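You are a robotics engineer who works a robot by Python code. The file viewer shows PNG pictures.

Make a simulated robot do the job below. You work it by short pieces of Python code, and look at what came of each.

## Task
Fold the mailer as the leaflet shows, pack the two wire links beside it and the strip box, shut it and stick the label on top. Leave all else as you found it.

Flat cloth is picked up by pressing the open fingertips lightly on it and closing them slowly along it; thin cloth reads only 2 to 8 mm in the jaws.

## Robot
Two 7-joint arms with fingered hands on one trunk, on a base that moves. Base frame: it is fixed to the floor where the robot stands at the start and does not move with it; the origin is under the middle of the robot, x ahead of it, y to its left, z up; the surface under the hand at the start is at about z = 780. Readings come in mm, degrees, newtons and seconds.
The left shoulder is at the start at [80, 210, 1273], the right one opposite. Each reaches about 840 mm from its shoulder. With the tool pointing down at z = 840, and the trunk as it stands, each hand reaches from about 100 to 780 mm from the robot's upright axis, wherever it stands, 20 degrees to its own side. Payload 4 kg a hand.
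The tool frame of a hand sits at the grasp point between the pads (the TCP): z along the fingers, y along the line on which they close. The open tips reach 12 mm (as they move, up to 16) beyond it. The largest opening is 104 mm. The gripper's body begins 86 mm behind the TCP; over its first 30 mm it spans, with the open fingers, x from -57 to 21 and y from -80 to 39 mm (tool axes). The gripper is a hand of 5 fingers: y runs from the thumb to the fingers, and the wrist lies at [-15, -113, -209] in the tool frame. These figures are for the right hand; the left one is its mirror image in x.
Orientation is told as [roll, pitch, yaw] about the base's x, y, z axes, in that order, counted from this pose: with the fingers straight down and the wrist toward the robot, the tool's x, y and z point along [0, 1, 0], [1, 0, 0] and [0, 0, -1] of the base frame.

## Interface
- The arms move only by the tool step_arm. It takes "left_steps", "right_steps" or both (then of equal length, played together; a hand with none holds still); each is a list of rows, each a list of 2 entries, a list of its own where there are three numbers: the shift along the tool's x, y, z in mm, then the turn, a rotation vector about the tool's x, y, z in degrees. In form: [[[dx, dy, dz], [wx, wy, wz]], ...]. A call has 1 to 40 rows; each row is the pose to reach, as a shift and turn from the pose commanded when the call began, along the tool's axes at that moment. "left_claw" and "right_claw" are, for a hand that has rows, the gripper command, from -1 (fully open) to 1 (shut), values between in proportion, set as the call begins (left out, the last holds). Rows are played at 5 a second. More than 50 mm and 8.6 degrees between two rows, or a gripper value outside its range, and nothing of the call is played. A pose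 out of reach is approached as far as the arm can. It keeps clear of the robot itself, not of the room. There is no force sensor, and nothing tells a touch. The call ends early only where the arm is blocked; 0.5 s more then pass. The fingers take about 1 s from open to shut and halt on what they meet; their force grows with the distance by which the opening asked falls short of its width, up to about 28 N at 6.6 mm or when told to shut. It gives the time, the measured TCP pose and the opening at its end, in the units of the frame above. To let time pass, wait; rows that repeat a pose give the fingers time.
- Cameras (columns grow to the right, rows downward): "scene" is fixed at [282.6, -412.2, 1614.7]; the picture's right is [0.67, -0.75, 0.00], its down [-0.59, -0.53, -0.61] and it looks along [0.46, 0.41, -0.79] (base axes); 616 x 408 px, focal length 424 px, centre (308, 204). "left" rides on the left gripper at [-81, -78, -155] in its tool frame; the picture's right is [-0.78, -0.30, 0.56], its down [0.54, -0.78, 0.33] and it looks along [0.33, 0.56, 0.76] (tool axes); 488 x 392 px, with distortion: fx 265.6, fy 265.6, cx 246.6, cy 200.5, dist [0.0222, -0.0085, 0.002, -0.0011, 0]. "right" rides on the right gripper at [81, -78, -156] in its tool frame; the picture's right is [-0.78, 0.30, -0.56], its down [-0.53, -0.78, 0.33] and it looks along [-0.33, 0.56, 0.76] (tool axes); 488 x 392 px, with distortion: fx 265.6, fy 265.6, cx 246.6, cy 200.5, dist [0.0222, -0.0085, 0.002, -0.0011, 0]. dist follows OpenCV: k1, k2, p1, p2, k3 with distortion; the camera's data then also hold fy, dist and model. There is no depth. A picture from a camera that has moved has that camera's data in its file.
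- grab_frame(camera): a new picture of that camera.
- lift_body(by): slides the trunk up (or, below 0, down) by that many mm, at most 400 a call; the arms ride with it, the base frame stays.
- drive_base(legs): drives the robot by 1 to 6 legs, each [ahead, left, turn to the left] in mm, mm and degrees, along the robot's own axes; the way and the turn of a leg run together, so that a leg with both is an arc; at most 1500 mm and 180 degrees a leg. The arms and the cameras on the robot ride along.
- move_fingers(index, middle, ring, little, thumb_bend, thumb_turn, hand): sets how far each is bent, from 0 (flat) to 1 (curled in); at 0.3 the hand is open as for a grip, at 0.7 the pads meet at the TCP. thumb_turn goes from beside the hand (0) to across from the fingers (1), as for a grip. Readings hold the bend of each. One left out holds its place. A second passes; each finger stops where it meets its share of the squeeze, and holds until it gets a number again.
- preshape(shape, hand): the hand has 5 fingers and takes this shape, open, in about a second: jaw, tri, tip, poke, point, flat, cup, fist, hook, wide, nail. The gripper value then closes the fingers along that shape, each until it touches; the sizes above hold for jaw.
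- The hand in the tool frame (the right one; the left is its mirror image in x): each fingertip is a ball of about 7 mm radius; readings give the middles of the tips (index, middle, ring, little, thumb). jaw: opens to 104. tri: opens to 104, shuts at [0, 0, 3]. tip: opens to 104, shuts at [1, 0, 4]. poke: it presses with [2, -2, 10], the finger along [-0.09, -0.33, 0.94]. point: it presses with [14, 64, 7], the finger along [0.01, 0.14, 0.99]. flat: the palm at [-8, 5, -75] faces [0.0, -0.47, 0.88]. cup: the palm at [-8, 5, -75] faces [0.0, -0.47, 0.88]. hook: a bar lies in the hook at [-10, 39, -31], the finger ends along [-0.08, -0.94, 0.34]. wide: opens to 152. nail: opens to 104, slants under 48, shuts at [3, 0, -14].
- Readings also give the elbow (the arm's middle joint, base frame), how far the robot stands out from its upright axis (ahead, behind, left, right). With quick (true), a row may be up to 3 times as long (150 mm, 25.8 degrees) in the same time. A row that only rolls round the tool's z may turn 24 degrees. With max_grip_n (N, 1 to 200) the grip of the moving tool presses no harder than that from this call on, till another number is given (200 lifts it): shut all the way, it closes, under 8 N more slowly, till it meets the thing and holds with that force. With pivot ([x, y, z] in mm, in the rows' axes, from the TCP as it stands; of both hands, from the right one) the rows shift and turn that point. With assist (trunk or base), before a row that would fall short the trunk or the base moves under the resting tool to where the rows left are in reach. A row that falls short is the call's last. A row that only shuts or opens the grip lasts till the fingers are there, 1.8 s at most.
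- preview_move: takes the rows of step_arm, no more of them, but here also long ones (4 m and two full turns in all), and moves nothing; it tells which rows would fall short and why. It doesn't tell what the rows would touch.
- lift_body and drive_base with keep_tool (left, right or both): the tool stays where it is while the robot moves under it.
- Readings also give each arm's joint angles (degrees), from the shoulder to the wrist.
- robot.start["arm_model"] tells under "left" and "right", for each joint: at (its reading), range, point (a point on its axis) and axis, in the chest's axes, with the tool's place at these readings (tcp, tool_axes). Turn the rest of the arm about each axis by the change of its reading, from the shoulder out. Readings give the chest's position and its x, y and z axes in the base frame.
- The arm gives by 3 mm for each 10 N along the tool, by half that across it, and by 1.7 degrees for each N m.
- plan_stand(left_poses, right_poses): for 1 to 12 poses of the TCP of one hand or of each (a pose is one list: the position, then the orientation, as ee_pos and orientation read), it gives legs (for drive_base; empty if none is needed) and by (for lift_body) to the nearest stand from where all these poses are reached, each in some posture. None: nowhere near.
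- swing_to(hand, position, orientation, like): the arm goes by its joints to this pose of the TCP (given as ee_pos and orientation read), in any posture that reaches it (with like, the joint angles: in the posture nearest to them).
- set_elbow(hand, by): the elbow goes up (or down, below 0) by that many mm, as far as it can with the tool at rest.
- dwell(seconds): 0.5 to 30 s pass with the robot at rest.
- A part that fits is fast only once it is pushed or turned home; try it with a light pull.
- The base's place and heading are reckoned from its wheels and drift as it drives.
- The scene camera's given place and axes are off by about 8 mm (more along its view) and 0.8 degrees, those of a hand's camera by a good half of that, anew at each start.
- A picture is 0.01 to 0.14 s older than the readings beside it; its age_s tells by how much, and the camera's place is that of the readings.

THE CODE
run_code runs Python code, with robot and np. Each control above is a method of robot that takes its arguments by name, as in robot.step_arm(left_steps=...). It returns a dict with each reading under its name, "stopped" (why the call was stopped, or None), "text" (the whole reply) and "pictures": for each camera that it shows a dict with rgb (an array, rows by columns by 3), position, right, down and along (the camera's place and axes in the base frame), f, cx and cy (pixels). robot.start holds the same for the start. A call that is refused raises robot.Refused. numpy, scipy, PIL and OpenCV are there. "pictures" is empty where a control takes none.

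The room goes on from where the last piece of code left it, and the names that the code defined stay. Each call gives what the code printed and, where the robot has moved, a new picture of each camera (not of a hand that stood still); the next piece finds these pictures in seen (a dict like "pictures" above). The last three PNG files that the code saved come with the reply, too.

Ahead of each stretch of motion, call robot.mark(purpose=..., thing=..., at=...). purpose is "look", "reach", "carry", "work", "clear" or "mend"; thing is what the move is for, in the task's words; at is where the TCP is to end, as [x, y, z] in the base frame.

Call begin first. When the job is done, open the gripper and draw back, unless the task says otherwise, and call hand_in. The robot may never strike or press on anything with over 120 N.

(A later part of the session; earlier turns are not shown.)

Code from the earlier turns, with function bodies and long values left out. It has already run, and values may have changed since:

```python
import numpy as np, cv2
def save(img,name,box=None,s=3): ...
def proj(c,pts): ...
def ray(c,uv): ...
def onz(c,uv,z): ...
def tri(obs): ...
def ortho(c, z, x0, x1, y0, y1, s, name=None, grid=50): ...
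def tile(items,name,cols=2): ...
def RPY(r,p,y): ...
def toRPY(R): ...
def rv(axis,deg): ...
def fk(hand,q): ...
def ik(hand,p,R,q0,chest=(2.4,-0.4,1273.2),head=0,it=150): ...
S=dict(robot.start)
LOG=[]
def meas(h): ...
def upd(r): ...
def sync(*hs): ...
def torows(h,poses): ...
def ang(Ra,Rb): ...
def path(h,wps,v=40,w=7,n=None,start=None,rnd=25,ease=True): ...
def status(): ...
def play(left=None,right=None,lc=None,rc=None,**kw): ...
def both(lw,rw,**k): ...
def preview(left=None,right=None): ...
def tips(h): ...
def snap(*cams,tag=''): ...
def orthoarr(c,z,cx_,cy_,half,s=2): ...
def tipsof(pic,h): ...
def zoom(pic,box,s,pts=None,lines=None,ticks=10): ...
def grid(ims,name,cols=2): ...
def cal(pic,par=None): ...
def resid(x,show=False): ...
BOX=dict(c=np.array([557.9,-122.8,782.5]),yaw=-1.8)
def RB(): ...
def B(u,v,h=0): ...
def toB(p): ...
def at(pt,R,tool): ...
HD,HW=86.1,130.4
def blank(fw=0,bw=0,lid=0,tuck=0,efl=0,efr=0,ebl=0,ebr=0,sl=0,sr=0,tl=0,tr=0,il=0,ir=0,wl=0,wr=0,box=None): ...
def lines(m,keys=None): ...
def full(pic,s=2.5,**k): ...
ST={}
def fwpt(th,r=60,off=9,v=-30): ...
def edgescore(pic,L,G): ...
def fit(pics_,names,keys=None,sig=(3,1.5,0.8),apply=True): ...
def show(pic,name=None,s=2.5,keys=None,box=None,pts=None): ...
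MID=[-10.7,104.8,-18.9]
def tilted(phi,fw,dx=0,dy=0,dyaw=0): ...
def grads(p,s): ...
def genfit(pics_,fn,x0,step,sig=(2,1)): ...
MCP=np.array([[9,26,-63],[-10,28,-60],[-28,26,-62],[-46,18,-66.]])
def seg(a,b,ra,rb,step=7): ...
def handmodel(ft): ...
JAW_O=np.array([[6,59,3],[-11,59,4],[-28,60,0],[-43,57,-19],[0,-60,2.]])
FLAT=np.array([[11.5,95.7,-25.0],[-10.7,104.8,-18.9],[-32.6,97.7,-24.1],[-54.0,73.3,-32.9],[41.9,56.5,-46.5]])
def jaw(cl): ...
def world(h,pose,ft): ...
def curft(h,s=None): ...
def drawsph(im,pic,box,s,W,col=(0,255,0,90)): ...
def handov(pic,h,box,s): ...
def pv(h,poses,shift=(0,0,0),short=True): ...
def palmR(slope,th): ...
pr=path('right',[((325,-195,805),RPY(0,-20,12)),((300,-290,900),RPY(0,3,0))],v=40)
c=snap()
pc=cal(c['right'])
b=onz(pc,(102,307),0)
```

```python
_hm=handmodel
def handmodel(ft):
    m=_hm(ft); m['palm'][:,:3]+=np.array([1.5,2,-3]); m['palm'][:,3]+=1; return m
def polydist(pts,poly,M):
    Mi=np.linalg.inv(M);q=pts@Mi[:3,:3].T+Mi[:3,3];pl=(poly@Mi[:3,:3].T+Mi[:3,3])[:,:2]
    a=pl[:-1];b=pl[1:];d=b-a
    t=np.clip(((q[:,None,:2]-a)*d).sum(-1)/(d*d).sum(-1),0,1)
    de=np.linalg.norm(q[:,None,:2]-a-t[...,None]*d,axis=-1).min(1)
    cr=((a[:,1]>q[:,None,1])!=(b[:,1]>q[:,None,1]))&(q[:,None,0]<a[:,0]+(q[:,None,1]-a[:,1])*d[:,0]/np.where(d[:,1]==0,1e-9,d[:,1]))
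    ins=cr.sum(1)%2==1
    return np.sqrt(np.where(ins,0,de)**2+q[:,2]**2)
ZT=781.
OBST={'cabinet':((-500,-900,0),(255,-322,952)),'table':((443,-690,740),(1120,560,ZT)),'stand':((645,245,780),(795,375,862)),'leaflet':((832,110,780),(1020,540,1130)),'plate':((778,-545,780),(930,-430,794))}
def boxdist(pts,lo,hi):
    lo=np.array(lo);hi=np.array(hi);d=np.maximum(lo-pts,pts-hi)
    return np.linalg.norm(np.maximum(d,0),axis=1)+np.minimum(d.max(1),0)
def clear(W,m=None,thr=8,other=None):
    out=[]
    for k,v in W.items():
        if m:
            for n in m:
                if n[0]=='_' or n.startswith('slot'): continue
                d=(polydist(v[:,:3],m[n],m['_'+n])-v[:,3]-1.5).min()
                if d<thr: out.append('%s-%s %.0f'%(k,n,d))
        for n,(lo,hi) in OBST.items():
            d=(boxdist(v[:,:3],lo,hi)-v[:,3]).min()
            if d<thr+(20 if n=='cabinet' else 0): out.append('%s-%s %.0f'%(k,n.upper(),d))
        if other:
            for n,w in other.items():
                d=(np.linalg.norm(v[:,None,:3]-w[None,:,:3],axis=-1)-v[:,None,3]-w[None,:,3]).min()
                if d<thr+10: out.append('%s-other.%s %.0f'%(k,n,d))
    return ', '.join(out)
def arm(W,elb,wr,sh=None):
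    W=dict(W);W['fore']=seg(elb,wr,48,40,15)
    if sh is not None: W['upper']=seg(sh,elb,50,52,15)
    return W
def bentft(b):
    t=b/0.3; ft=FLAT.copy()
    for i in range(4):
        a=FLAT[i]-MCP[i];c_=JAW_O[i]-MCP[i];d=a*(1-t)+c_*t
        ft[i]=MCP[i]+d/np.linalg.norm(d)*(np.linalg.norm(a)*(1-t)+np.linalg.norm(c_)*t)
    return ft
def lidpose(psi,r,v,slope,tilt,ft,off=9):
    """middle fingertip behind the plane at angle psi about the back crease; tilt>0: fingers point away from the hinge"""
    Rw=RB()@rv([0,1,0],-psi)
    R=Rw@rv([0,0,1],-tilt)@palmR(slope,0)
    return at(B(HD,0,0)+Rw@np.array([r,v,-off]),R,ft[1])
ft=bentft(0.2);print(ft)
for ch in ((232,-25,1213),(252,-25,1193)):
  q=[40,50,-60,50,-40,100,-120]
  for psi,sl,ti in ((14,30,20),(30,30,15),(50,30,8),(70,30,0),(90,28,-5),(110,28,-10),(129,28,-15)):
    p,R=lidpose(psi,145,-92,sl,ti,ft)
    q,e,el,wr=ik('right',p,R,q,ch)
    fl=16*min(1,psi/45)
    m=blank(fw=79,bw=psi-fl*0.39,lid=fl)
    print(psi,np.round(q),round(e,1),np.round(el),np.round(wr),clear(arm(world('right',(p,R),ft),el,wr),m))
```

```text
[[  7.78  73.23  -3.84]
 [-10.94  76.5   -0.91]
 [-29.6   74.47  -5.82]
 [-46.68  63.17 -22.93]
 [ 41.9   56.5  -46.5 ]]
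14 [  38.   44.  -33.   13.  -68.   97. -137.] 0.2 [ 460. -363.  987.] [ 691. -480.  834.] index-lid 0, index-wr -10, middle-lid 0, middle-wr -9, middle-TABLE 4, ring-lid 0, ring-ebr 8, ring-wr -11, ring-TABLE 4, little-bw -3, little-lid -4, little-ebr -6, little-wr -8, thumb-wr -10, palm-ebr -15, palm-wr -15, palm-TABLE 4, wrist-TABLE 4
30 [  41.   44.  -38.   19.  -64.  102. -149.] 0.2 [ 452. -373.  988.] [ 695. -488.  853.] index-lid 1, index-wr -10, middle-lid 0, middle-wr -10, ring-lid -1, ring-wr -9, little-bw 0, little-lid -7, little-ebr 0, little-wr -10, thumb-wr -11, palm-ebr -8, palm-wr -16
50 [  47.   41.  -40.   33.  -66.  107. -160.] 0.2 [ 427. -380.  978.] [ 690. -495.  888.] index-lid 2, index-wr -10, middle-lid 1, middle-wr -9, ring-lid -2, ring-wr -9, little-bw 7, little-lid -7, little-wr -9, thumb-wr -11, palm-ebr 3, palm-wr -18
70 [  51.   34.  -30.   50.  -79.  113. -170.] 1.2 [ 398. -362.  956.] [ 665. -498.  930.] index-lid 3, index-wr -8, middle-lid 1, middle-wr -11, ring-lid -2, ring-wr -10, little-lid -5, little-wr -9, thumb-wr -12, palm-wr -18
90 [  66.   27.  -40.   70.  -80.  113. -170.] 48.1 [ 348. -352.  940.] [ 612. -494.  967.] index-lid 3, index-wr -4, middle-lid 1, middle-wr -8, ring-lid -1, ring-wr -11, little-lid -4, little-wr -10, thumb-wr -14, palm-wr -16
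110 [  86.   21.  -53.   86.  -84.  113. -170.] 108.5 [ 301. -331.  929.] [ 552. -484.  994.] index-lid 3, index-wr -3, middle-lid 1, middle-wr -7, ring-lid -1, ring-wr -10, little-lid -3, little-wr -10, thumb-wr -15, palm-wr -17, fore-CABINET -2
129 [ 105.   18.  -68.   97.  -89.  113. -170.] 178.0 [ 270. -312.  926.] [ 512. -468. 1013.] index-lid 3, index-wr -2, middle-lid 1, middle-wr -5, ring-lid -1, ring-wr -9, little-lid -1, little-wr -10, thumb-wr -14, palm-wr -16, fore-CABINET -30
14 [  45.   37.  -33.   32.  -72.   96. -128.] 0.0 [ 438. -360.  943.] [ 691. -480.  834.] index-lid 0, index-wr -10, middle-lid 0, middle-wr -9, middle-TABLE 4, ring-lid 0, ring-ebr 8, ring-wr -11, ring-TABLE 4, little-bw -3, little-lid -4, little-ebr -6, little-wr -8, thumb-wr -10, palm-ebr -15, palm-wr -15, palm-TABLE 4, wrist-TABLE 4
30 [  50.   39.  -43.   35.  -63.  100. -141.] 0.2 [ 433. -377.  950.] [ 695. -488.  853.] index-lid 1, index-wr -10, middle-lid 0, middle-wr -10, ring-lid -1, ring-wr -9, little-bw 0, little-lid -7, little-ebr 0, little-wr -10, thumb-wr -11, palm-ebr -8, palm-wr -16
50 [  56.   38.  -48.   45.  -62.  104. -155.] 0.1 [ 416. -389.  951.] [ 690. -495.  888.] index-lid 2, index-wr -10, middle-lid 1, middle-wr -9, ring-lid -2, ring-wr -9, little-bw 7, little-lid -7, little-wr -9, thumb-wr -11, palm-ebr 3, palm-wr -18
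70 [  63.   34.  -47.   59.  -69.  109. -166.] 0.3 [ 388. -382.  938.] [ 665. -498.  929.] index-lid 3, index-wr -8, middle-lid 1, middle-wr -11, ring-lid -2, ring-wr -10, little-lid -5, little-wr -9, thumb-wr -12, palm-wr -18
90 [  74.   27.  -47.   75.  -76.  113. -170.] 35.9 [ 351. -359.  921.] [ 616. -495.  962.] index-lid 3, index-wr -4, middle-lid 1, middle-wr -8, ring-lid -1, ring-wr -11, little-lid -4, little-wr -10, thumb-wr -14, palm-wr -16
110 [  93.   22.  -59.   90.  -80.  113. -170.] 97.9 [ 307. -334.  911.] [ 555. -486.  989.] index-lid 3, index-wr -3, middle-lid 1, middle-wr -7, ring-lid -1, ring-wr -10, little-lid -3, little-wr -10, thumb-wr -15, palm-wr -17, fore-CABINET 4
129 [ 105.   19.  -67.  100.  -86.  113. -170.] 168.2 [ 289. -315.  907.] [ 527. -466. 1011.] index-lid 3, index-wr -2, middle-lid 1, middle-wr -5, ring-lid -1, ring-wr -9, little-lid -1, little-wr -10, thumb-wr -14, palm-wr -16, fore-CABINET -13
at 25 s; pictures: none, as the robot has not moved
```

```python
def scan(h,seq,ch,q,mf=None,oth=None):
    for lab,(p,R),ft,m in seq:
        q,e,el,wr=ik(h,p,R,q,ch)
        print(lab,np.round(q),round(e,1),np.round(el),np.round(wr),clear(arm(world(h,(p,R),ft),el,wr),m,thr=5,other=oth))
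seq=[]
for psi,sl,ti,cl in ((14,29,20,-1),(22,25,20,-1),(35,22,15,-1),(50,22,8,-.4),(70,24,0,-.4),(90,24,-8,-.4),(110,24,-15,-.4),(129,24,-22,-.4)):
    ft=jaw(cl);fl=14*min(1,psi/45)
    seq.append((psi,lidpose(psi,130,-108,sl,ti,ft),ft,blank(fw=79,bw=psi-fl*0.33,lid=fl)))
for ch in ((232,-25,1213),(252,-25,1193)):
    scan('right',seq,ch,[40,44,-33,30,112,-97,43])
    print(pv('right',[((600,-450,900),RPY(40,0,-30))]+[s[1] for s in seq],np.array(ch)-np.array([1,0,1273])))
    print(pv('left',[((470,-100,900),RPY(0,0,-20)),((475,-100,832),RPY(0,-10,0)),((490,-100,1010),RPY(0,10,0))],np.array(ch)-np.array([1,0,1273])))
```

```text
14 [ 36.  47. -35.   4. 115. -99.  36.] 6.7 [ 470. -366.  996.] [ 677. -489.  817.] index-lid 2, index-wr 4, index-TABLE 2, middle-lid 0, middle-TABLE -12, ring-lid 3, ring-ebr 5, ring-TABLE -12, little-ebr 0, little-TABLE -9, palm-ebr -14, palm-TABLE -17, wrist-TABLE -21, fore-TABLE -4
22 [  36.   46.  -33.    4.  117. -103.   29.] 14.9 [ 467. -364.  993.] [ 673. -488.  811.] index-lid 2, index-wr 4, middle-lid 0, middle-TABLE 4, ring-lid 2, ring-TABLE 1, little-ebr 5, little-TABLE -1, palm-ebr -7, palm-TABLE -12, wrist-TABLE -35, fore-TABLE -10
35 [  36.   48.  -38.    4.  121. -110.   18.] 24.4 [ 474. -370. 1002.] [ 686. -494.  828.] index-lid 3, middle-lid 0, ring-lid 1, palm-ebr 0, wrist-TABLE -27
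50 [  35.   52.  -65.    4.  142. -113.    3.] 21.0 [ 489. -382. 1023.] [ 712. -492.  854.] index-lid 3, middle-lid 0, ring-lid 1, wrist-TABLE 5
70 [  46.   53.  -77.   22.  142. -110.  -11.] 0.2 [ 460. -420. 1031.] [ 715. -502.  895.] index-lid 3, middle-lid 0, ring-lid 1, thumb-wr 3
90 [ 66.  52. -84.  51. 134. -99. -20.] 0.1 [ 387. -458. 1029.] [ 673. -500.  945.] index-lid 3, middle-lid 0, ring-lid 1, ring-wr 4, thumb-wr -6
110 [ 85.  50. -91.  72. 127. -91. -33.] 0.3 [ 311. -467. 1023.] [ 606. -494.  971.] index-lid 3, middle-lid 0, ring-lid 1, ring-wr 3, thumb-wr -11
129 [ 103.   53. -107.   86.  128.  -79.  -54.] 0.3 [ 236. -468. 1039.] [ 528. -484.  968.] index-lid 3, middle-lid 0, ring-lid 1, ring-wr 2, thumb-wr -16
right hand would fall short: row 2, 3, 4, 5, 6 (row 2: joint 4 at its end (1 is at the shoulder); short by 5.0 mm and 2.0 degrees; another posture of the arm reaches the last pose; with assist the robot looks for a place from which the rows are in reach)
every row is in reach
14 [ 45.  40. -38.  21. 113. -98.  45.] 0.3 [ 449. -370.  953.] [ 683. -492.  810.] index-lid 2, index-wr 4, index-TABLE 2, middle-lid 0, middle-TABLE -12, ring-lid 3, ring-ebr 5, ring-TABLE -12, little-ebr 0, little-TABLE -9, palm-ebr -14, palm-TABLE -17, wrist-TABLE -21, fore-TABLE -11
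22 [  41.   44.  -42.   10.  123. -105.   32.] 0.3 [ 470. -373.  967.] [ 686. -493.  795.] index-lid 2, index-wr 4, middle-lid 0, middle-TABLE 4, ring-lid 2, ring-TABLE 1, little-ebr 5, little-TABLE -1, palm-ebr -7, palm-TABLE -12, wrist-TABLE -35, fore-TABLE -26
35 [  38.   49.  -59.    4.  141. -113.   18.] 6.3 [ 493. -381.  989.] [ 703. -499.  809.] index-lid 3, middle-lid 0, ring-lid 1, palm-ebr 0, wrist-TABLE -27, fore-TABLE -12
50 [  40.   52.  -80.   10.  155. -113.    5.] 6.8 [ 498. -399. 1007.] [ 727. -497.  839.] index-lid 3, middle-lid 0, ring-lid 1, wrist-TABLE 5
70 [  57.   56.  -93.   37.  154. -103.   -9.] 0.2 [ 450. -455. 1029.] [ 715. -502.  895.] index-lid 3, middle-lid 0, ring-lid 1, thumb-wr 3
90 [  72.   63. -104.   60.  153.  -92.  -25.] 0.1 [ 396. -497. 1063.] [ 673. -500.  945.] index-lid 3, middle-lid 0, ring-lid 1, ring-wr 4, thumb-wr -6
110 [  86.   70. -114.   78.  152.  -79.  -44.] 0.1 [ 333. -519. 1096.] [ 605. -494.  971.] index-lid 3, middle-lid 0, ring-lid 1, ring-wr 3, thumb-wr -11
129 [  99.   73. -123.   91.  152.  -67.  -68.] 0.1 [ 269. -519. 1118.] [ 528. -484.  968.] index-lid 3, middle-lid 0, ring-lid 1, ring-wr 2, thumb-wr -16
right hand would fall short: row 5 (row 5: joint 4, 6 at its end (1 is at the shoulder); short by 26.0 mm and 18.0 degrees; another posture of the arm reaches the last pose; with assist the robot looks for a place from which the rows are in reach)
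every row is in reach
at 25 s; pictures: scene
```

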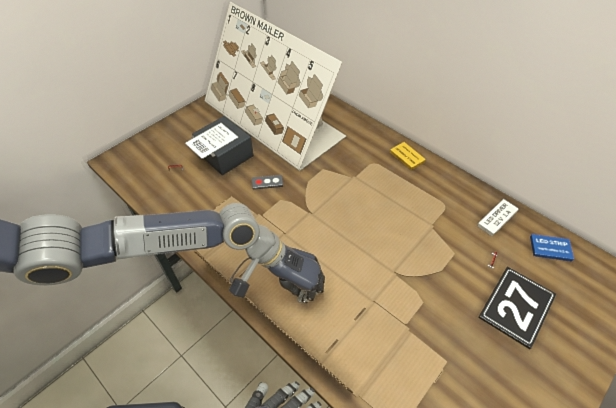

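```python
def flatR(yaw,slope,roll,h='right'):
    s=1 if h=='right' else -1
    return rv([0,0,1],yaw)@rv([0,1,0],slope)@rv([1,0,0],s*roll)@RPY(0,-28,0)
def lidpose2(psi,r,v,R,ft,fl):
    Rw=RB()@rv([0,1,0],-psi);n=Rw[:,2]
    p,_=at(B(HD,0,0)+Rw@np.array([r,v,-9]),R,ft[1])
    m=blank(fw=79,bw=psi-fl*(r-88.5)/r,lid=fl)
    W=world('right',(p,R),ft);A=np.vstack([W[k] for k in('index','middle','ring','little')])
    Mi=np.linalg.inv(m['_lid']);q=A[:,:3]@Mi[:3,:3].T+Mi[:3,3]
    ok=q[:,1]>-125
    pen=(q[ok,2]+A[ok,3]+1.5).max()
    return (p-m['_lid'][:3,2]*pen,R),m
BOX0=dict(BOX);BOX0['c']=BOX['c'].copy()
BOX['c']=np.array([504.,-129,782.5])
ft=FLAT
KEY=((13,88,6,0),(25,88,10,3),(40,86,14,8),(55,84,16,14),(70,82,16,22),(85,80,16,30),(100,78,16,38),(115,76,16,44),(129,74,16,48))
seq=[]
for psi,yw,sl,ro in KEY:
    pose,m=lidpose2(psi,140,-98,flatR(yw,sl,ro),ft,16*min(1,psi/45));seq.append((psi,pose,ft,m))
for ch in ((232,-25,1193),(252,-25,1173)):
    scan('right',seq,ch,[40,44,-33,30,112,-97,-100])
    print(pv('right',[((560,-400,850),flatR(45,20,0))]+[s[1] for s in seq],np.array(ch)-np.array([1,0,1273])))
    print(pv('left',[((470,-100,900),RPY(0,0,-20)),((475,-100,832),RPY(0,-10,0)),((455,-100,940),RPY(0,10,0)),((440,-100,960),RPY(0,12,0)),((410,-100,832),RPY(0,-5,0))],np.array(ch)-np.array([1,0,1273])))
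BOX.update(BOX0)
```

```text
13 [  43.   51.  -54.   23.   97.  -95. -121.] 0.3 [ 464. -401.  997.] [ 727. -500.  890.] index-lid 0, index-wr -7, middle-wr -2, ring-wr 2, thumb-ebr -4, thumb-wr 1, palm-wr -16
25 [  49.   51.  -58.   36.   95.  -95. -109.] 0.2 [ 445. -416.  996.] [ 728. -493.  931.] index-lid 0, index-wr -11, middle-wr 0, thumb-wr 4, palm-wr -17
40 [ 57.  52. -63.  51.  95. -96. -93.] 0.0 [ 421. -435. 1000.] [ 717. -485.  980.] index-lid 0, index-wr -11, middle-wr 3, palm-wr -15
55 [ 64.  54. -69.  63.  98. -97. -79.] 0.0 [ 396. -456. 1010.] [ 696. -481. 1019.] index-lid -0, index-wr -10, palm-wr -13
70 [ 73.  56. -76.  73. 104. -98. -67.] 0.0 [ 364. -474. 1021.] [ 664. -483. 1041.] index-lid -0, index-wr -11, thumb-wr 3, palm-wr -17
85 [ 82.  57. -82.  82. 109. -99. -56.] 0.1 [ 325. -485. 1028.] [ 624. -485. 1053.] index-lid 1, index-wr -8, thumb-wr -3, palm-wr -9
100 [  93.   57.  -88.   90.  112. -100.  -48.] 0.1 [ 276. -485. 1031.] [ 576. -488. 1051.] index-lid 0, index-wr -5, middle-wr 3, thumb-lid 4, thumb-wr -11, palm-wr -5
115 [105.  58. -97.  96. 114. -99. -46.] 0.2 [ 227. -476. 1035.] [ 527. -490. 1035.] index-lid 0, index-wr -3, middle-lid 2, middle-wr -1, ring-wr 2, little-wr 5, thumb-lid 1, thumb-wr -12, palm-wr -1
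129 [ 105.   78. -119.   99.  132.  -80.  -58.] 0.2 [ 216. -515. 1140.] [ 488. -491. 1015.] middle-lid 2, middle-wr 2, ring-lid 0, ring-wr 0, little-wr -6, thumb-wr 4, palm-wr 4
every row is in reach
every row is in reach
13 [  52.   47.  -56.   37.   95.  -96. -114.] 0.0 [ 448. -412.  962.] [ 726. -500.  890.] index-lid 0, index-wr -7, middle-wr -2, ring-wr 2, thumb-ebr -4, thumb-wr 1, palm-wr -16
25 [  56.   49.  -60.   47.   94.  -96. -103.] 0.0 [ 438. -426.  969.] [ 728. -493.  932.] index-lid 0, index-wr -11, middle-wr 0, thumb-wr 4, palm-wr -17
40 [ 62.  51. -65.  60.  95. -97. -89.] 0.0 [ 419. -444.  978.] [ 717. -485.  980.] index-lid 0, index-wr -11, middle-wr 3, palm-wr -15
55 [ 69.  54. -71.  70. 100. -98. -75.] 0.0 [ 397. -464.  991.] [ 696. -481. 1019.] index-lid -0, index-wr -10, palm-wr -13
70 [ 77.  57. -77.  79. 106. -99. -63.] 0.2 [ 366. -480. 1005.] [ 664. -483. 1041.] index-lid -0, index-wr -11, thumb-wr 3, palm-wr -17
85 [  86.   58.  -82.   88.  111. -100.  -53.] 0.1 [ 326. -489. 1014.] [ 624. -485. 1053.] index-lid 1, index-wr -8, thumb-wr -3, palm-wr -9
100 [  97.   59.  -88.   95.  115. -101.  -46.] 0.2 [ 278. -487. 1018.] [ 576. -488. 1051.] index-lid 0, index-wr -5, middle-wr 3, thumb-lid 4, thumb-wr -11, palm-wr -5, fore-CABINET 22
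115 [ 105.   76. -109.  101.  129.  -87.  -53.] 0.2 [ 235. -512. 1106.] [ 527. -490. 1035.] index-lid 0, index-wr -3, middle-lid 2, middle-wr -1, ring-wr 2, little-wr 5, thumb-lid 1, thumb-wr -12, palm-wr -1
129 [ 105.   88. -125.  103.  140.  -76.  -64.] 0.2 [ 236. -520. 1175.] [ 488. -491. 1015.] middle-lid 2, middle-wr 2, ring-lid 0, ring-wr 0, little-wr -6, thumb-wr 4, palm-wr 4
every row is in reach
every row is in reach
at 25 s; pictures: scene
```

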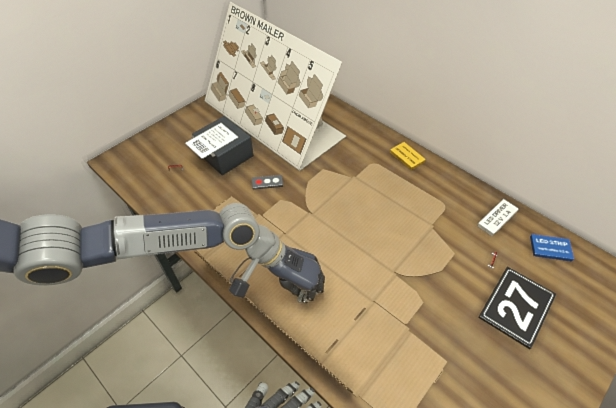

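```python
RP=RPY(0,-10,0)
mv=both([(B(-20,0,75),RPY(0,-2,-45)),(B(-50,10,112),RPY(0,-6,-22)),(B(-105,25,114),RP)],[((415,-385,965),RPY(0,-5,25))],v=35)
preview(**mv)
q=S['right_joint angles']
for p,R in mv['right'][::3]+mv['right'][-1:]:
    q,e,el,wr=ik('right',p,R,q,S['chest position']);print(np.round(el),clear(arm(world('right',(p,R),FLAT),el,wr),blank(**ST)))
for p,R in mv['left']: print(np.round(toB(p)),clear(world('left',(p,R),jaw(0.1)),blank(**ST)))
```

```text
every row is in reach
left fingertips at the last pose, as now bent (base frame): [[464.0, -110.0, 897.0], [470.0, -92.0, 898.0], [478.0, -77.0, 899.0], [477.0, -61.0, 911.0], [469.0, -102.0, 903.0]]
right fingertips at the last pose, as now bent (base frame): [[493.0, -334.0, 1000.0], [512.0, -351.0, 994.0], [514.0, -374.0, 999.0], [501.0, -404.0, 1007.0], [444.0, -325.0, 1018.0]]
[ -32. -176.  996.] 
[  31. -191.  977.] 
[ 113. -208.  975.] 
[ 149. -247.  984.] fore-CABINET 27
[ 155. -260.  987.] fore-CABINET 21
[-12.  -4.  23.] 
[-16.  -2.  47.] 
[-20.  -0.  70.] 
[-27.   2.  84.] 
[-35.   5.  94.] 
[-44.   8. 105.] 
[-55.  11. 111.] 
[-69.  15. 113.] 
[-82.  19. 113.] 
[-94.  22. 114.] 
[-105.   25.  114.]
at 25 s; pictures: scene
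```

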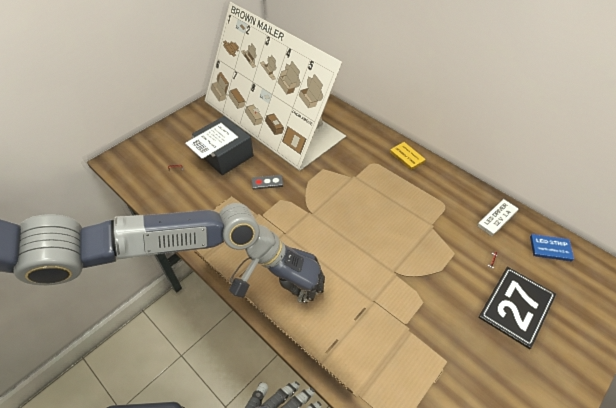

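```python
mv=both([(B(-25,0,85),RPY(0,-2,-45))],[((439,-378,975),RPY(0,-3,0))],v=35)
robot.mark(purpose='reach',thing='mailer front wall',at=[float(a) for a in B(-25,0,85)])
play(**mv,lc=0.1);status()
c=snap(tag='predrive')
fit([c['scene'],c['left']],['x','y','yaw','fw'],keys=['fw','efl','efr','bw','lid','tuck','wr','wl','ebr','ebl','ir','il'],sig=(1.5,.8))
show(c['scene'],'a.png');show(c['left'],'b.png');show(c['right'],'c.png')
```

```text
left [ 542.8 -130.7  867.2] [  0.1  -1.9 -45. ] err [-1.6 -1.3 -0.3] dang [0.1 0.  0. ] gap 45.2 q [-25.3, 36.5, -12.7, 60.7, 13.9, -58.0, -10.2] elb [229.2, 145.0, 1022.3]
right [ 437.  -375.9  974.7] [ 0.1 -3.  -0. ] err [-2.   2.1 -0.3] dang [0.1 0.  0. ] gap 96.0 q [18.2, 18.2, 23.2, 110.7, 18.8, -95.9, -35.0] elb [153.0, -226.8, 982.4]
t 26.6 chest [2.0, -1.0, 1273.5] [-1.8, 0.1, -0.2]
fit [ 569.88 -128.15  782.5 ] -0.07 {'fw': np.float64(78.5)}
at 27 s; pictures: scene, right, left, a.png, b.png, c.png
```

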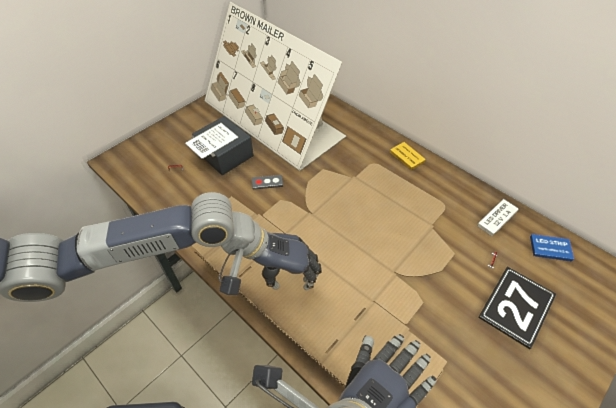

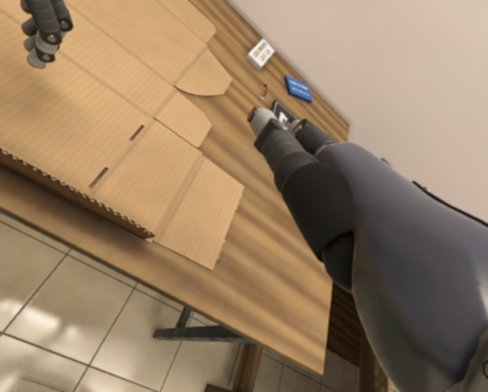

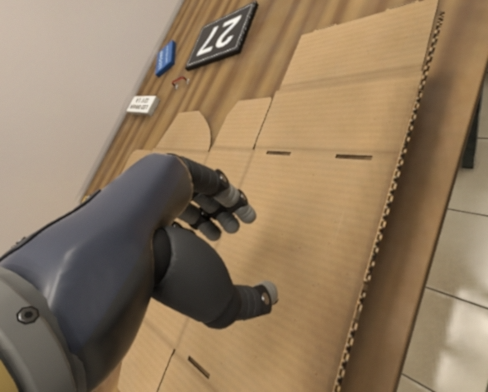

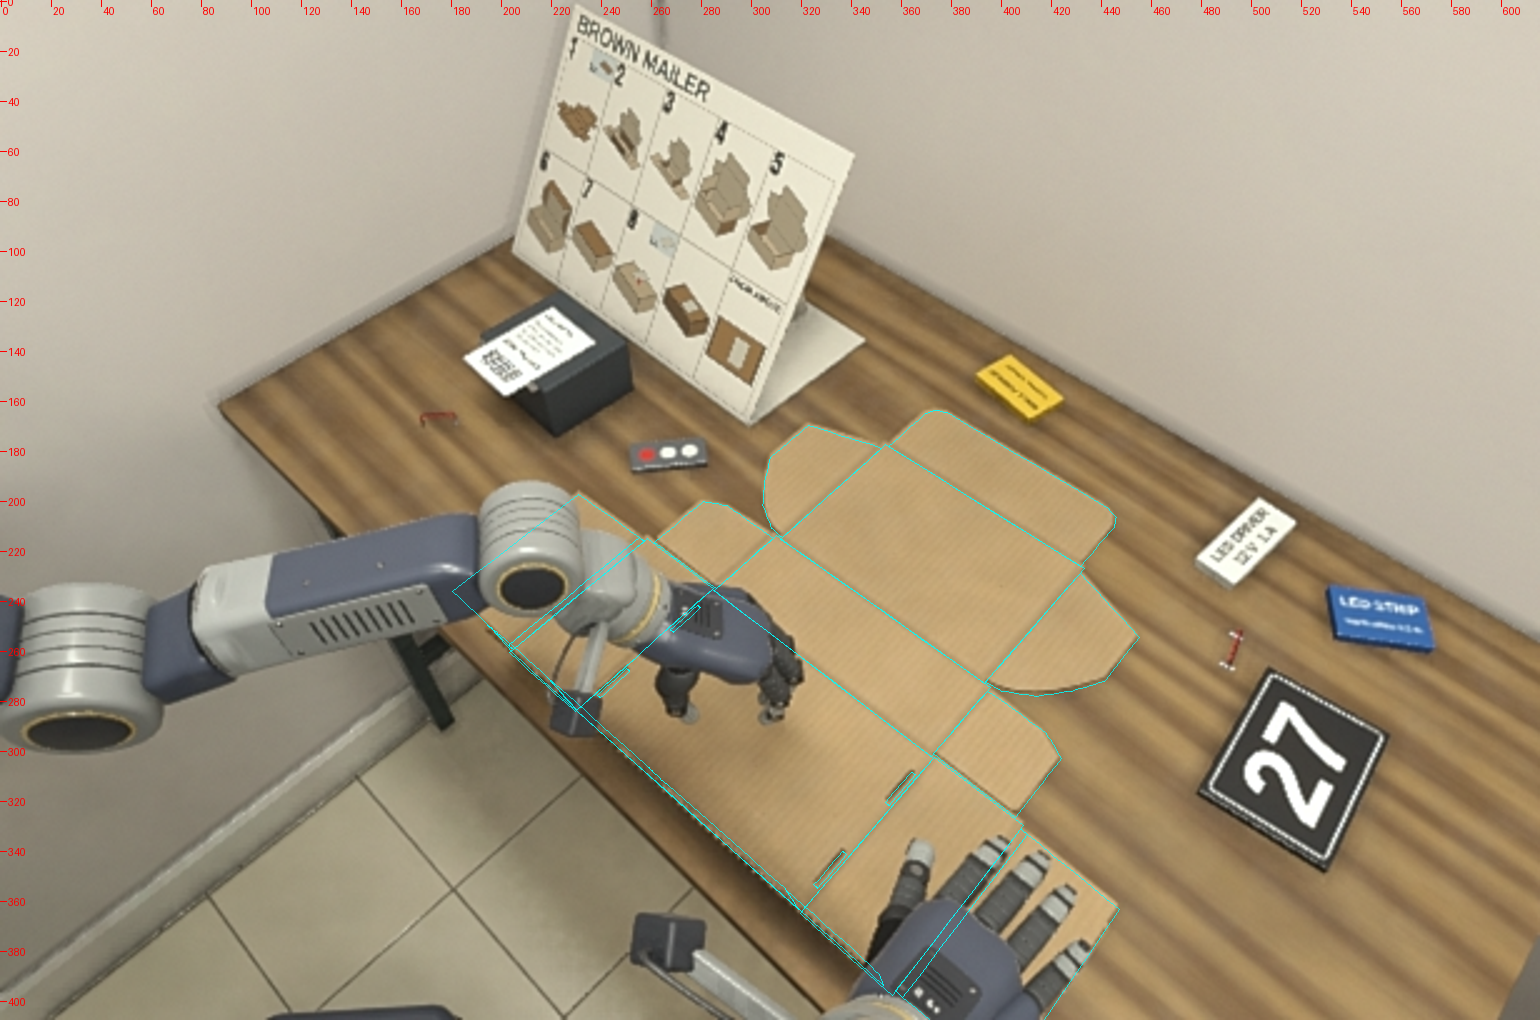

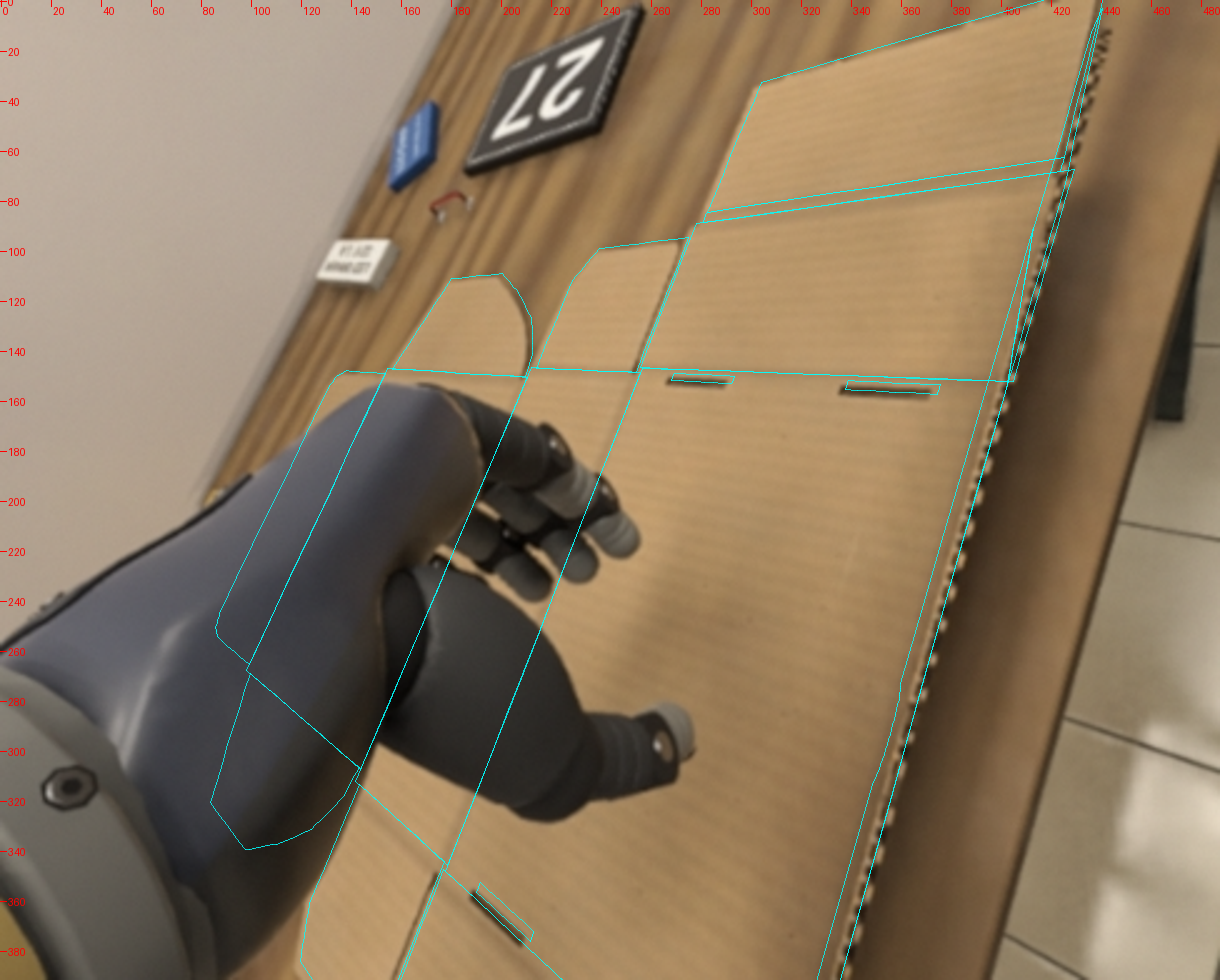

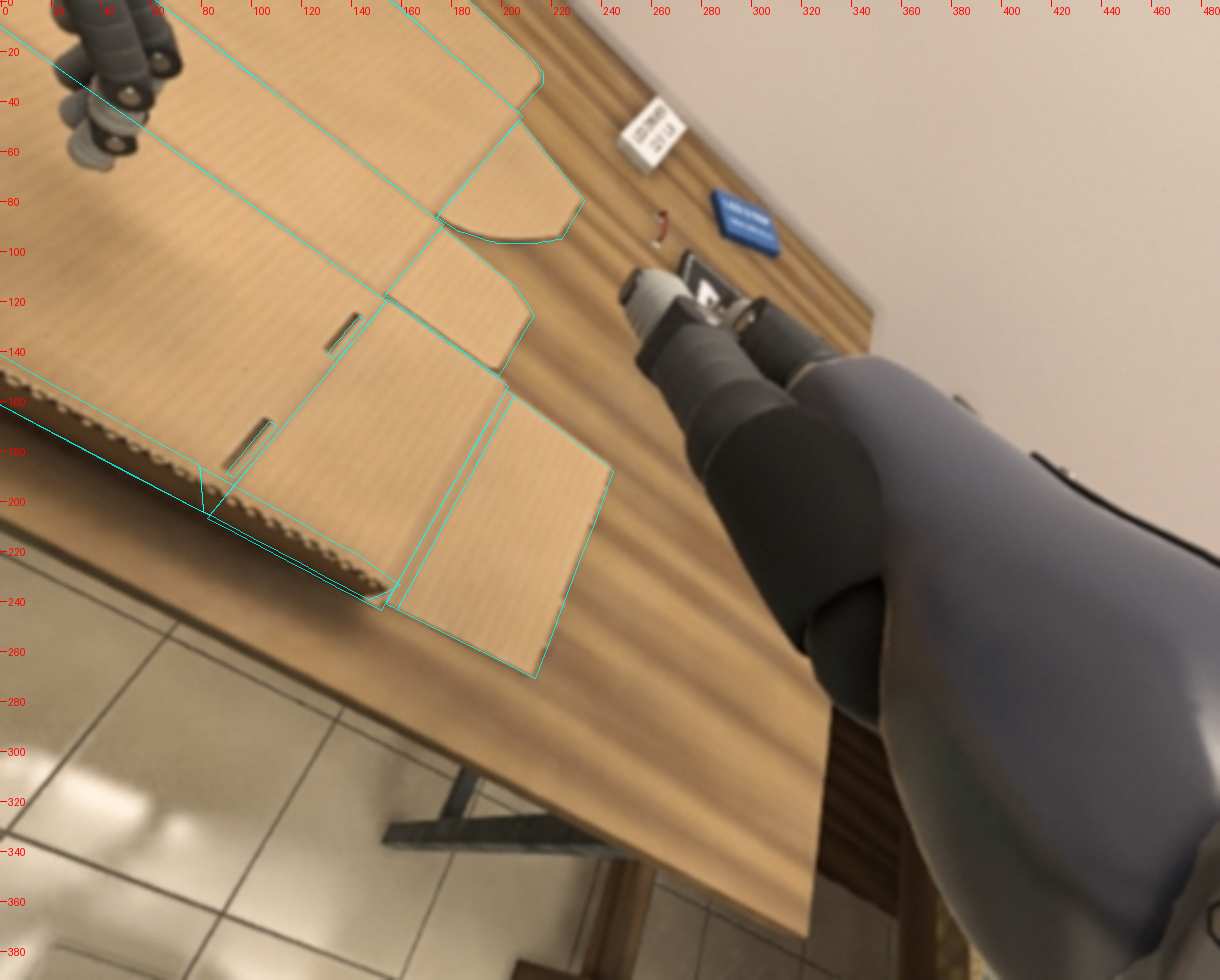

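```python
robot.mark(purpose='reach',thing='mailer back wall',at=[690,-378,975])
r=upd(robot.drive_base(legs=[[250,0,0]],keep_tool='left'));print(r['text'])
sync();status()
c=snap(tag='drive1')
show(c['scene'],'a.png');show(c['left'],'b.png');show(c['right'],'c.png')
```

```text
clock: 32.2
left_ee_pos: [533.9, -128.9, 867.2]
left_orientation: [0.1, -1.9, -44.9]
left_finger_gap: 45.2
left_shape: jaw
left_bend: [0.52, 0.52, 0.52, 0.52, 0.53, 1.0]
left_fingertips: [[-6.0, 30.5, 4.1], [10.9, 29.9, 4.3], [27.2, 31.3, 0.8], [42.7, 33.2, -12.1], [0.1, -31.0, 2.6]]
left_joint angles: [-38.5, 3.1, -23.1, 102.8, -10.1, -68.3, 17.3]
left_elbow: [324.1, 216.1, 972.5]
right_ee_pos: [682.4, -375.6, 975.2]
right_orientation: [0.0, -3.1, 0.3]
right_finger_gap: 96.0
right_shape: flat
right_bend: [0.0, 0.0, 0.0, 0.01, 0.32, 0.0]
right_fingertips: [[11.5, 95.7, -25.0], [-10.6, 105.5, -19.0], [-33.4, 97.9, -23.6], [-55.1, 74.3, -34.2], [41.9, 56.5, -46.5]]
right_joint angles: [18.2, 18.3, 23.1, 110.5, 18.7, -95.8, -35.0]
right_elbow: [399.4, -226.6, 983.5]
trunk travel left (down, up): [-648.0, 192.0]
robot x, y, heading: [241.4, -2.4, 0.3]
stands out: [553.0, 270.0, 300.0, 441.0]
chest position: [243.0, -0.9, 1273.7]
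chest axes: [[1.0, 0.0039, -0.001], [-0.0039, 1.0, 0.0008], [0.001, -0.0008, 1.0]]
left [ 533.9 -128.9  867.2] [  0.1  -1.9 -44.9] err [0. 0. 0.] dang [0. 0. 0.] gap 45.2 q [-38.5, 3.1, -23.1, 102.8, -10.1, -68.3, 17.3] elb [324.1, 216.1, 972.5]
right [ 682.4 -375.6  975.2] [ 0.  -3.1  0.3] err [0. 0. 0.] dang [0. 0. 0.] gap 96.0 q [18.2, 18.3, 23.1, 110.5, 18.7, -95.8, -35.0] elb [399.4, -226.6, 983.5]
t 32.2 chest [243.0, -0.9, 1273.7] [241.4, -2.4, 0.3]
at 32 s; pictures: scene, right, left, a.png, b.png, c.png
```

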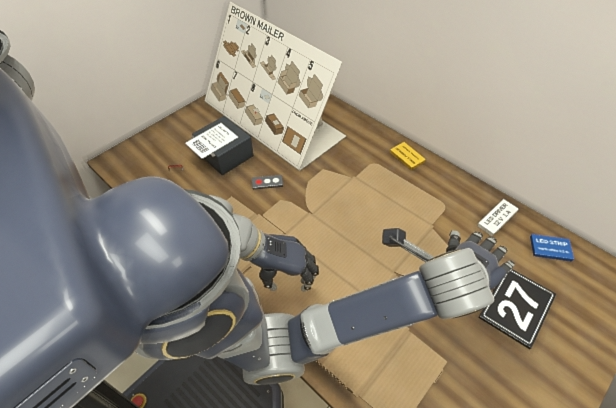

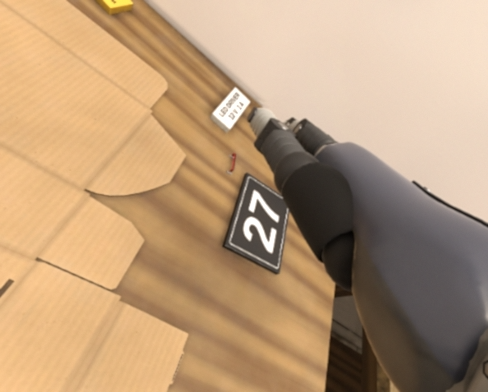

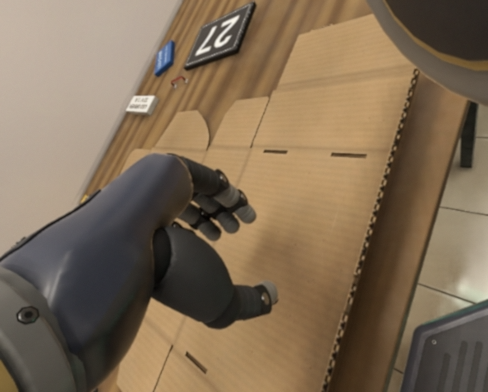

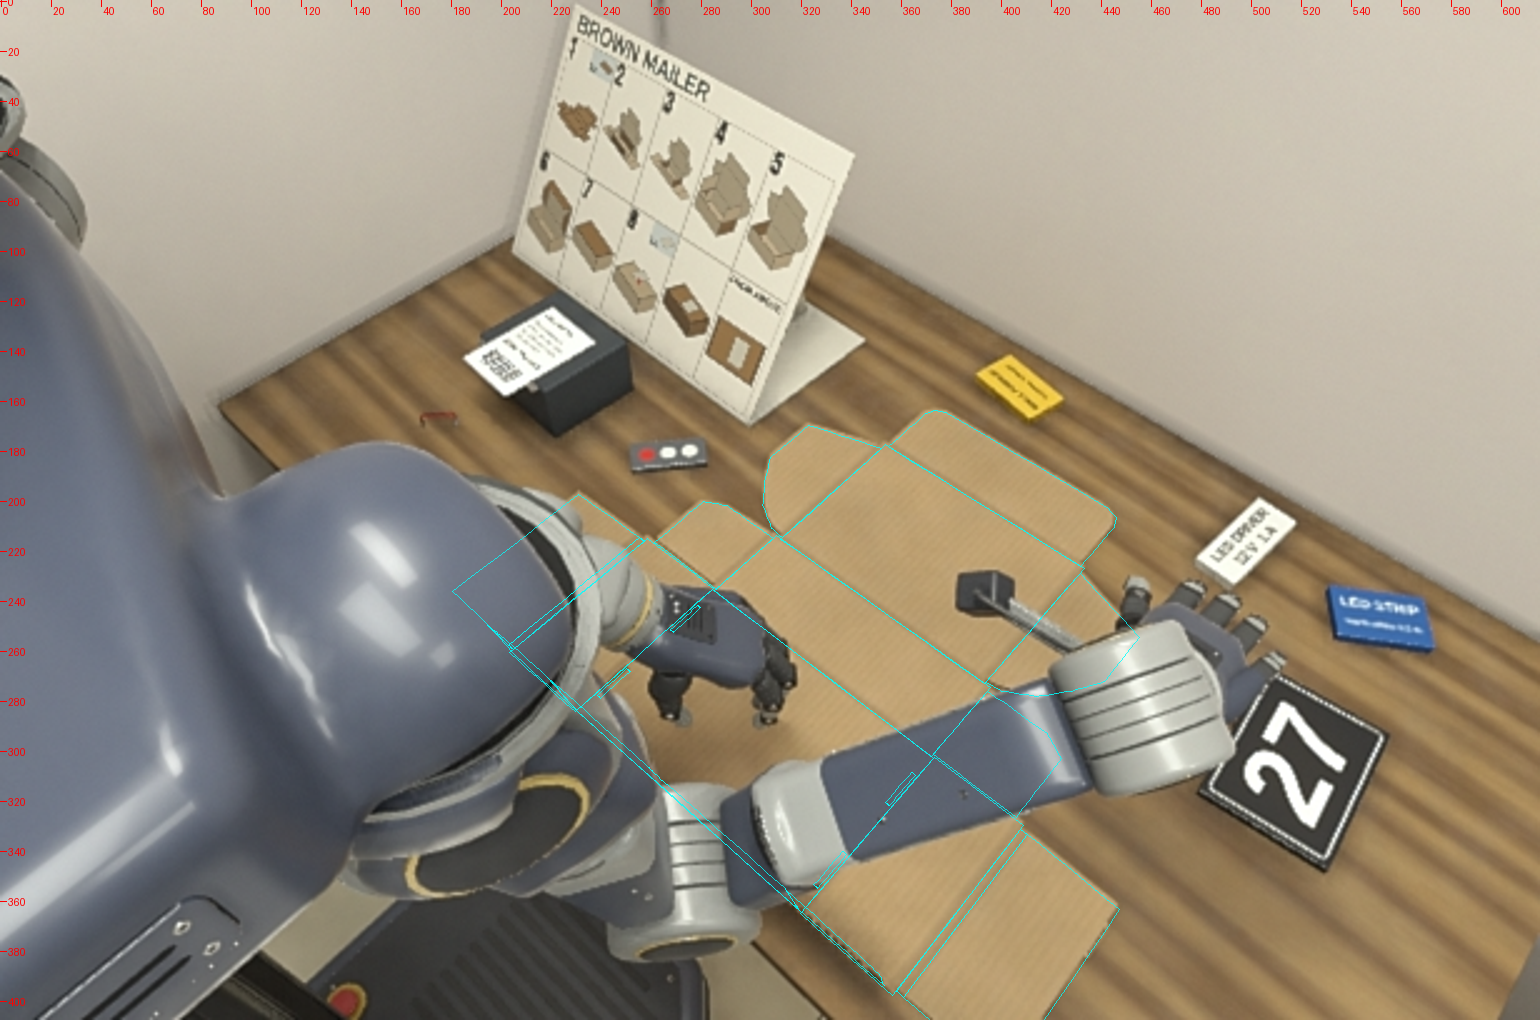

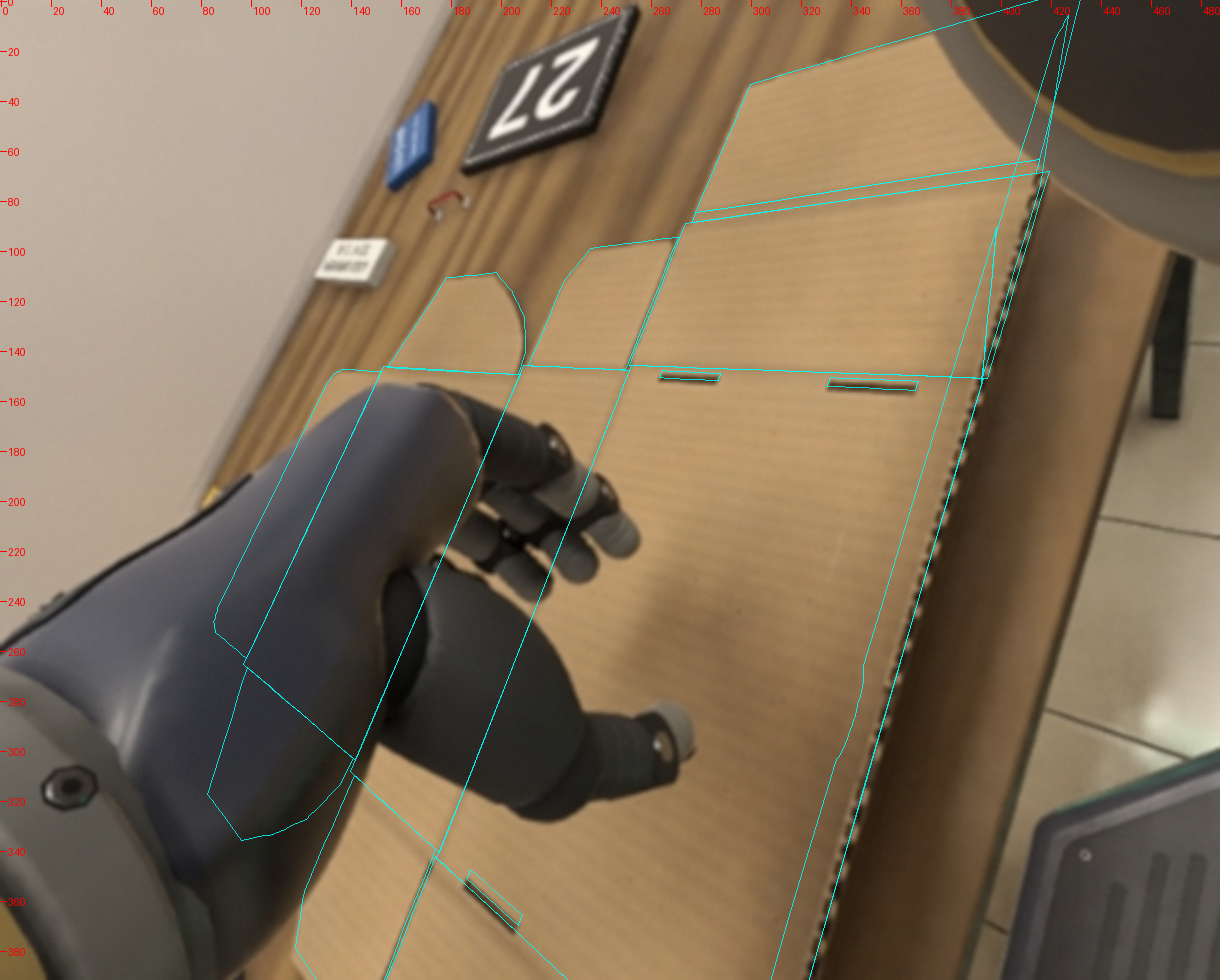

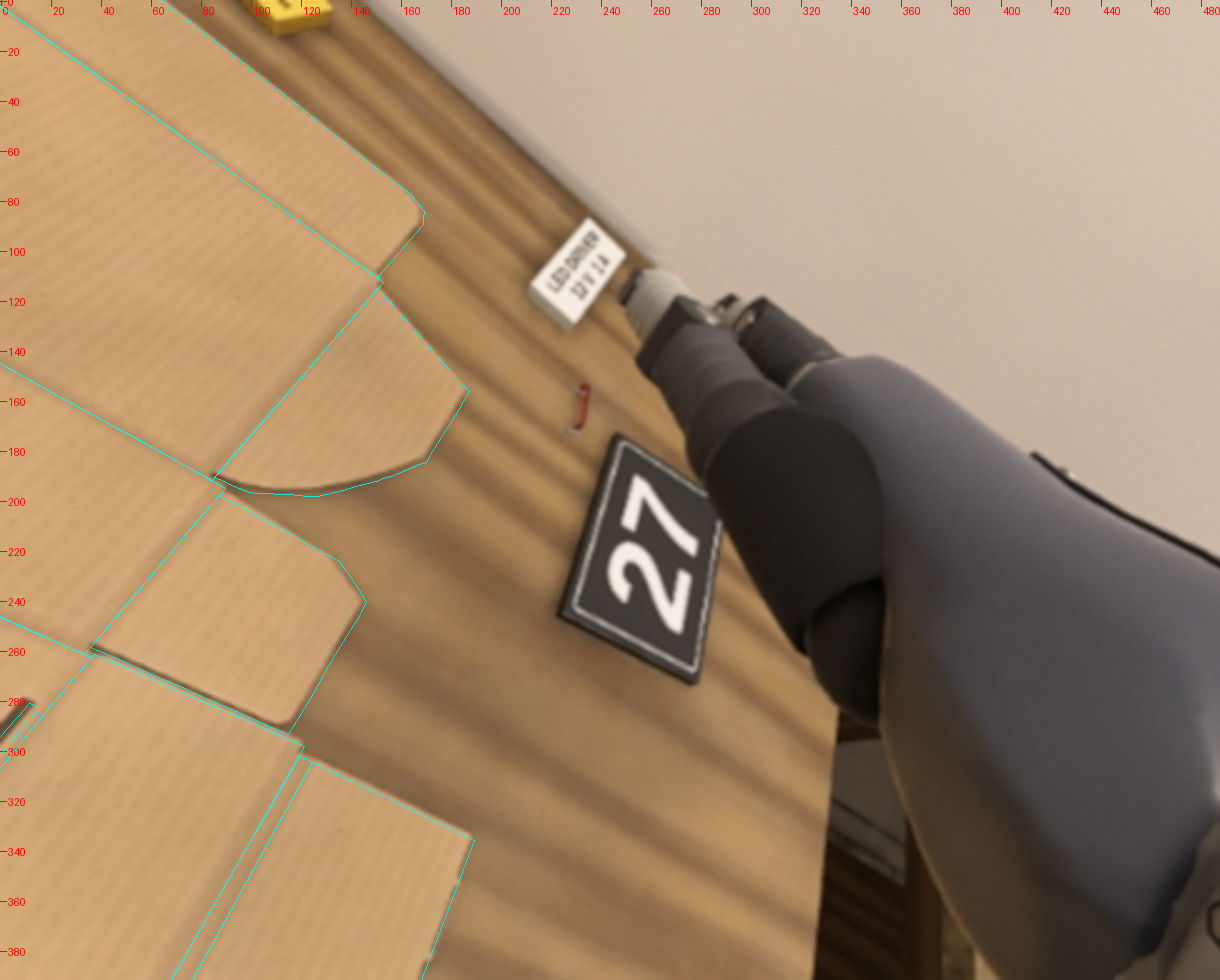

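```python
def wallang(pic,uvs):
    pc=cal(pic);out=[]
    for uv in uvs:
        d=ray(pc,uv)@RB();o=toB(pc['position'])-np.array([-HD,0,0])
        a=d[0]**2+d[2]**2;b_=2*(o[0]*d[0]+o[2]*d[2]);cc=o[0]**2+o[2]**2-86**2
        t=(-b_-np.sqrt(b_*b_-4*a*cc))/(2*a);p=o+d*t;out.append((round(np.degrees(np.arctan2(p[2],-p[0])),1),round(p[1])))
    return out
for i,p in enumerate(LOG): 
    if p['cam']=='left': print(i,p['tag'],p['S']['clock'])
L_=[p for p in LOG if p['cam']=='left']
print(wallang(L_[-1],[(1015/2.5,230/2.5),(925/2.5,560/2.5),(830/2.5,900/2.5)]))
print(wallang(L_[-2],[(1070/2.5,170/2.5),(960/2.5,560/2.5),(860/2.5,900/2.5)]))
print(wallang(L_[-4],[(937/2.5,50/2.5),(941/2.5,480/2.5),(952/2.5,900/2.5)]))
R_=[p for p in LOG if p['cam']=='right']
print(wallang(R_[-2],[(20/2.5,382/2.5),(300/2.5,540/2.5)]))
print(wallang(R_[-3],[(480/2.5,115/2.5),(620/2.5,245/2.5)]))
```

```text
2 start 0.0
5 above 4.5
8  8.1
11  11.0
14  12.6
17  13.9
20  18.2
23  20.2
26  22.3
29  24.6
32 predrive 26.6
35 drive1 32.2
[(np.float64(75.5), -127), (np.float64(74.3), -38), (np.float64(74.0), 37)]
[(np.float64(75.6), -144), (np.float64(75.3), -41), (np.float64(75.9), 33)]
[(np.float64(74.9), -85), (np.float64(75.0), -13), (np.float64(74.9), 32)]
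[(np.float64(75.5), -73), (np.float64(74.4), -170)]
[(np.float64(76.9), -50), (np.float64(74.8), -121)]
at 32 s; pictures: none, as the robot has not moved
```

```python
ST['fw']=75;BOX['c']=np.array([570.5,-127.6,782.5]);BOX['yaw']=-0.1
RP=RPY(0,-12,0)
Rm=flatR(72,8,0)
mv=both([(B(-60,12,113),RPY(0,-7,-22)),(B(-110,25,114),RP)],[at((695,-350,1000),Rm,MID)],v=35)
preview(**mv)
q=S['right_joint angles']
for (p,R),lp in list(zip(mv['right'],mv['left']))[::2]:
    q,e,el,wr=ik('right',p,R,q,S['chest position']);print(np.round(q),np.round(el),clear(arm(world('right',(p,R),FLAT),el,wr),blank(**ST),other=world('left',lp,jaw(.1))))
```

```text
every row is in reach
left fingertips at the last pose, as now bent (base frame): [[493.0, -108.0, 898.0], [493.0, -91.0, 898.0], [493.0, -75.0, 903.0], [492.0, -59.0, 915.0], [433.0, -102.0, 887.0]]
right fingertips at the last pose, as now bent (base frame): [[670.0, -353.0, 1004.0], [695.0, -349.0, 1002.0], [713.0, -365.0, 1004.0], [726.0, -396.0, 1005.0], [629.0, -386.0, 1011.0]]
[ 21.  19.  23. 108.  23. -96. -40.] [ 400. -232.  985.] 
[  31.   21.   17.  102.   33. -100.  -50.] [ 400. -252.  987.] 
[  47.   24.    3.   94.   45. -102.  -59.] [ 392. -286.  992.] 
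[  62.   30.  -14.   84.   59. -104.  -68.] [ 379. -329. 1004.] 
[  71.   37.  -28.   72.   72. -105.  -79.] [ 368. -372. 1025.] 
[  74.   45.  -40.   61.   83. -105.  -89.] [ 364. -409. 1053.] 
[  75.   53.  -52.   51.   95. -106. -100.] [ 368. -439. 1085.]
at 32 s; pictures: scene
```

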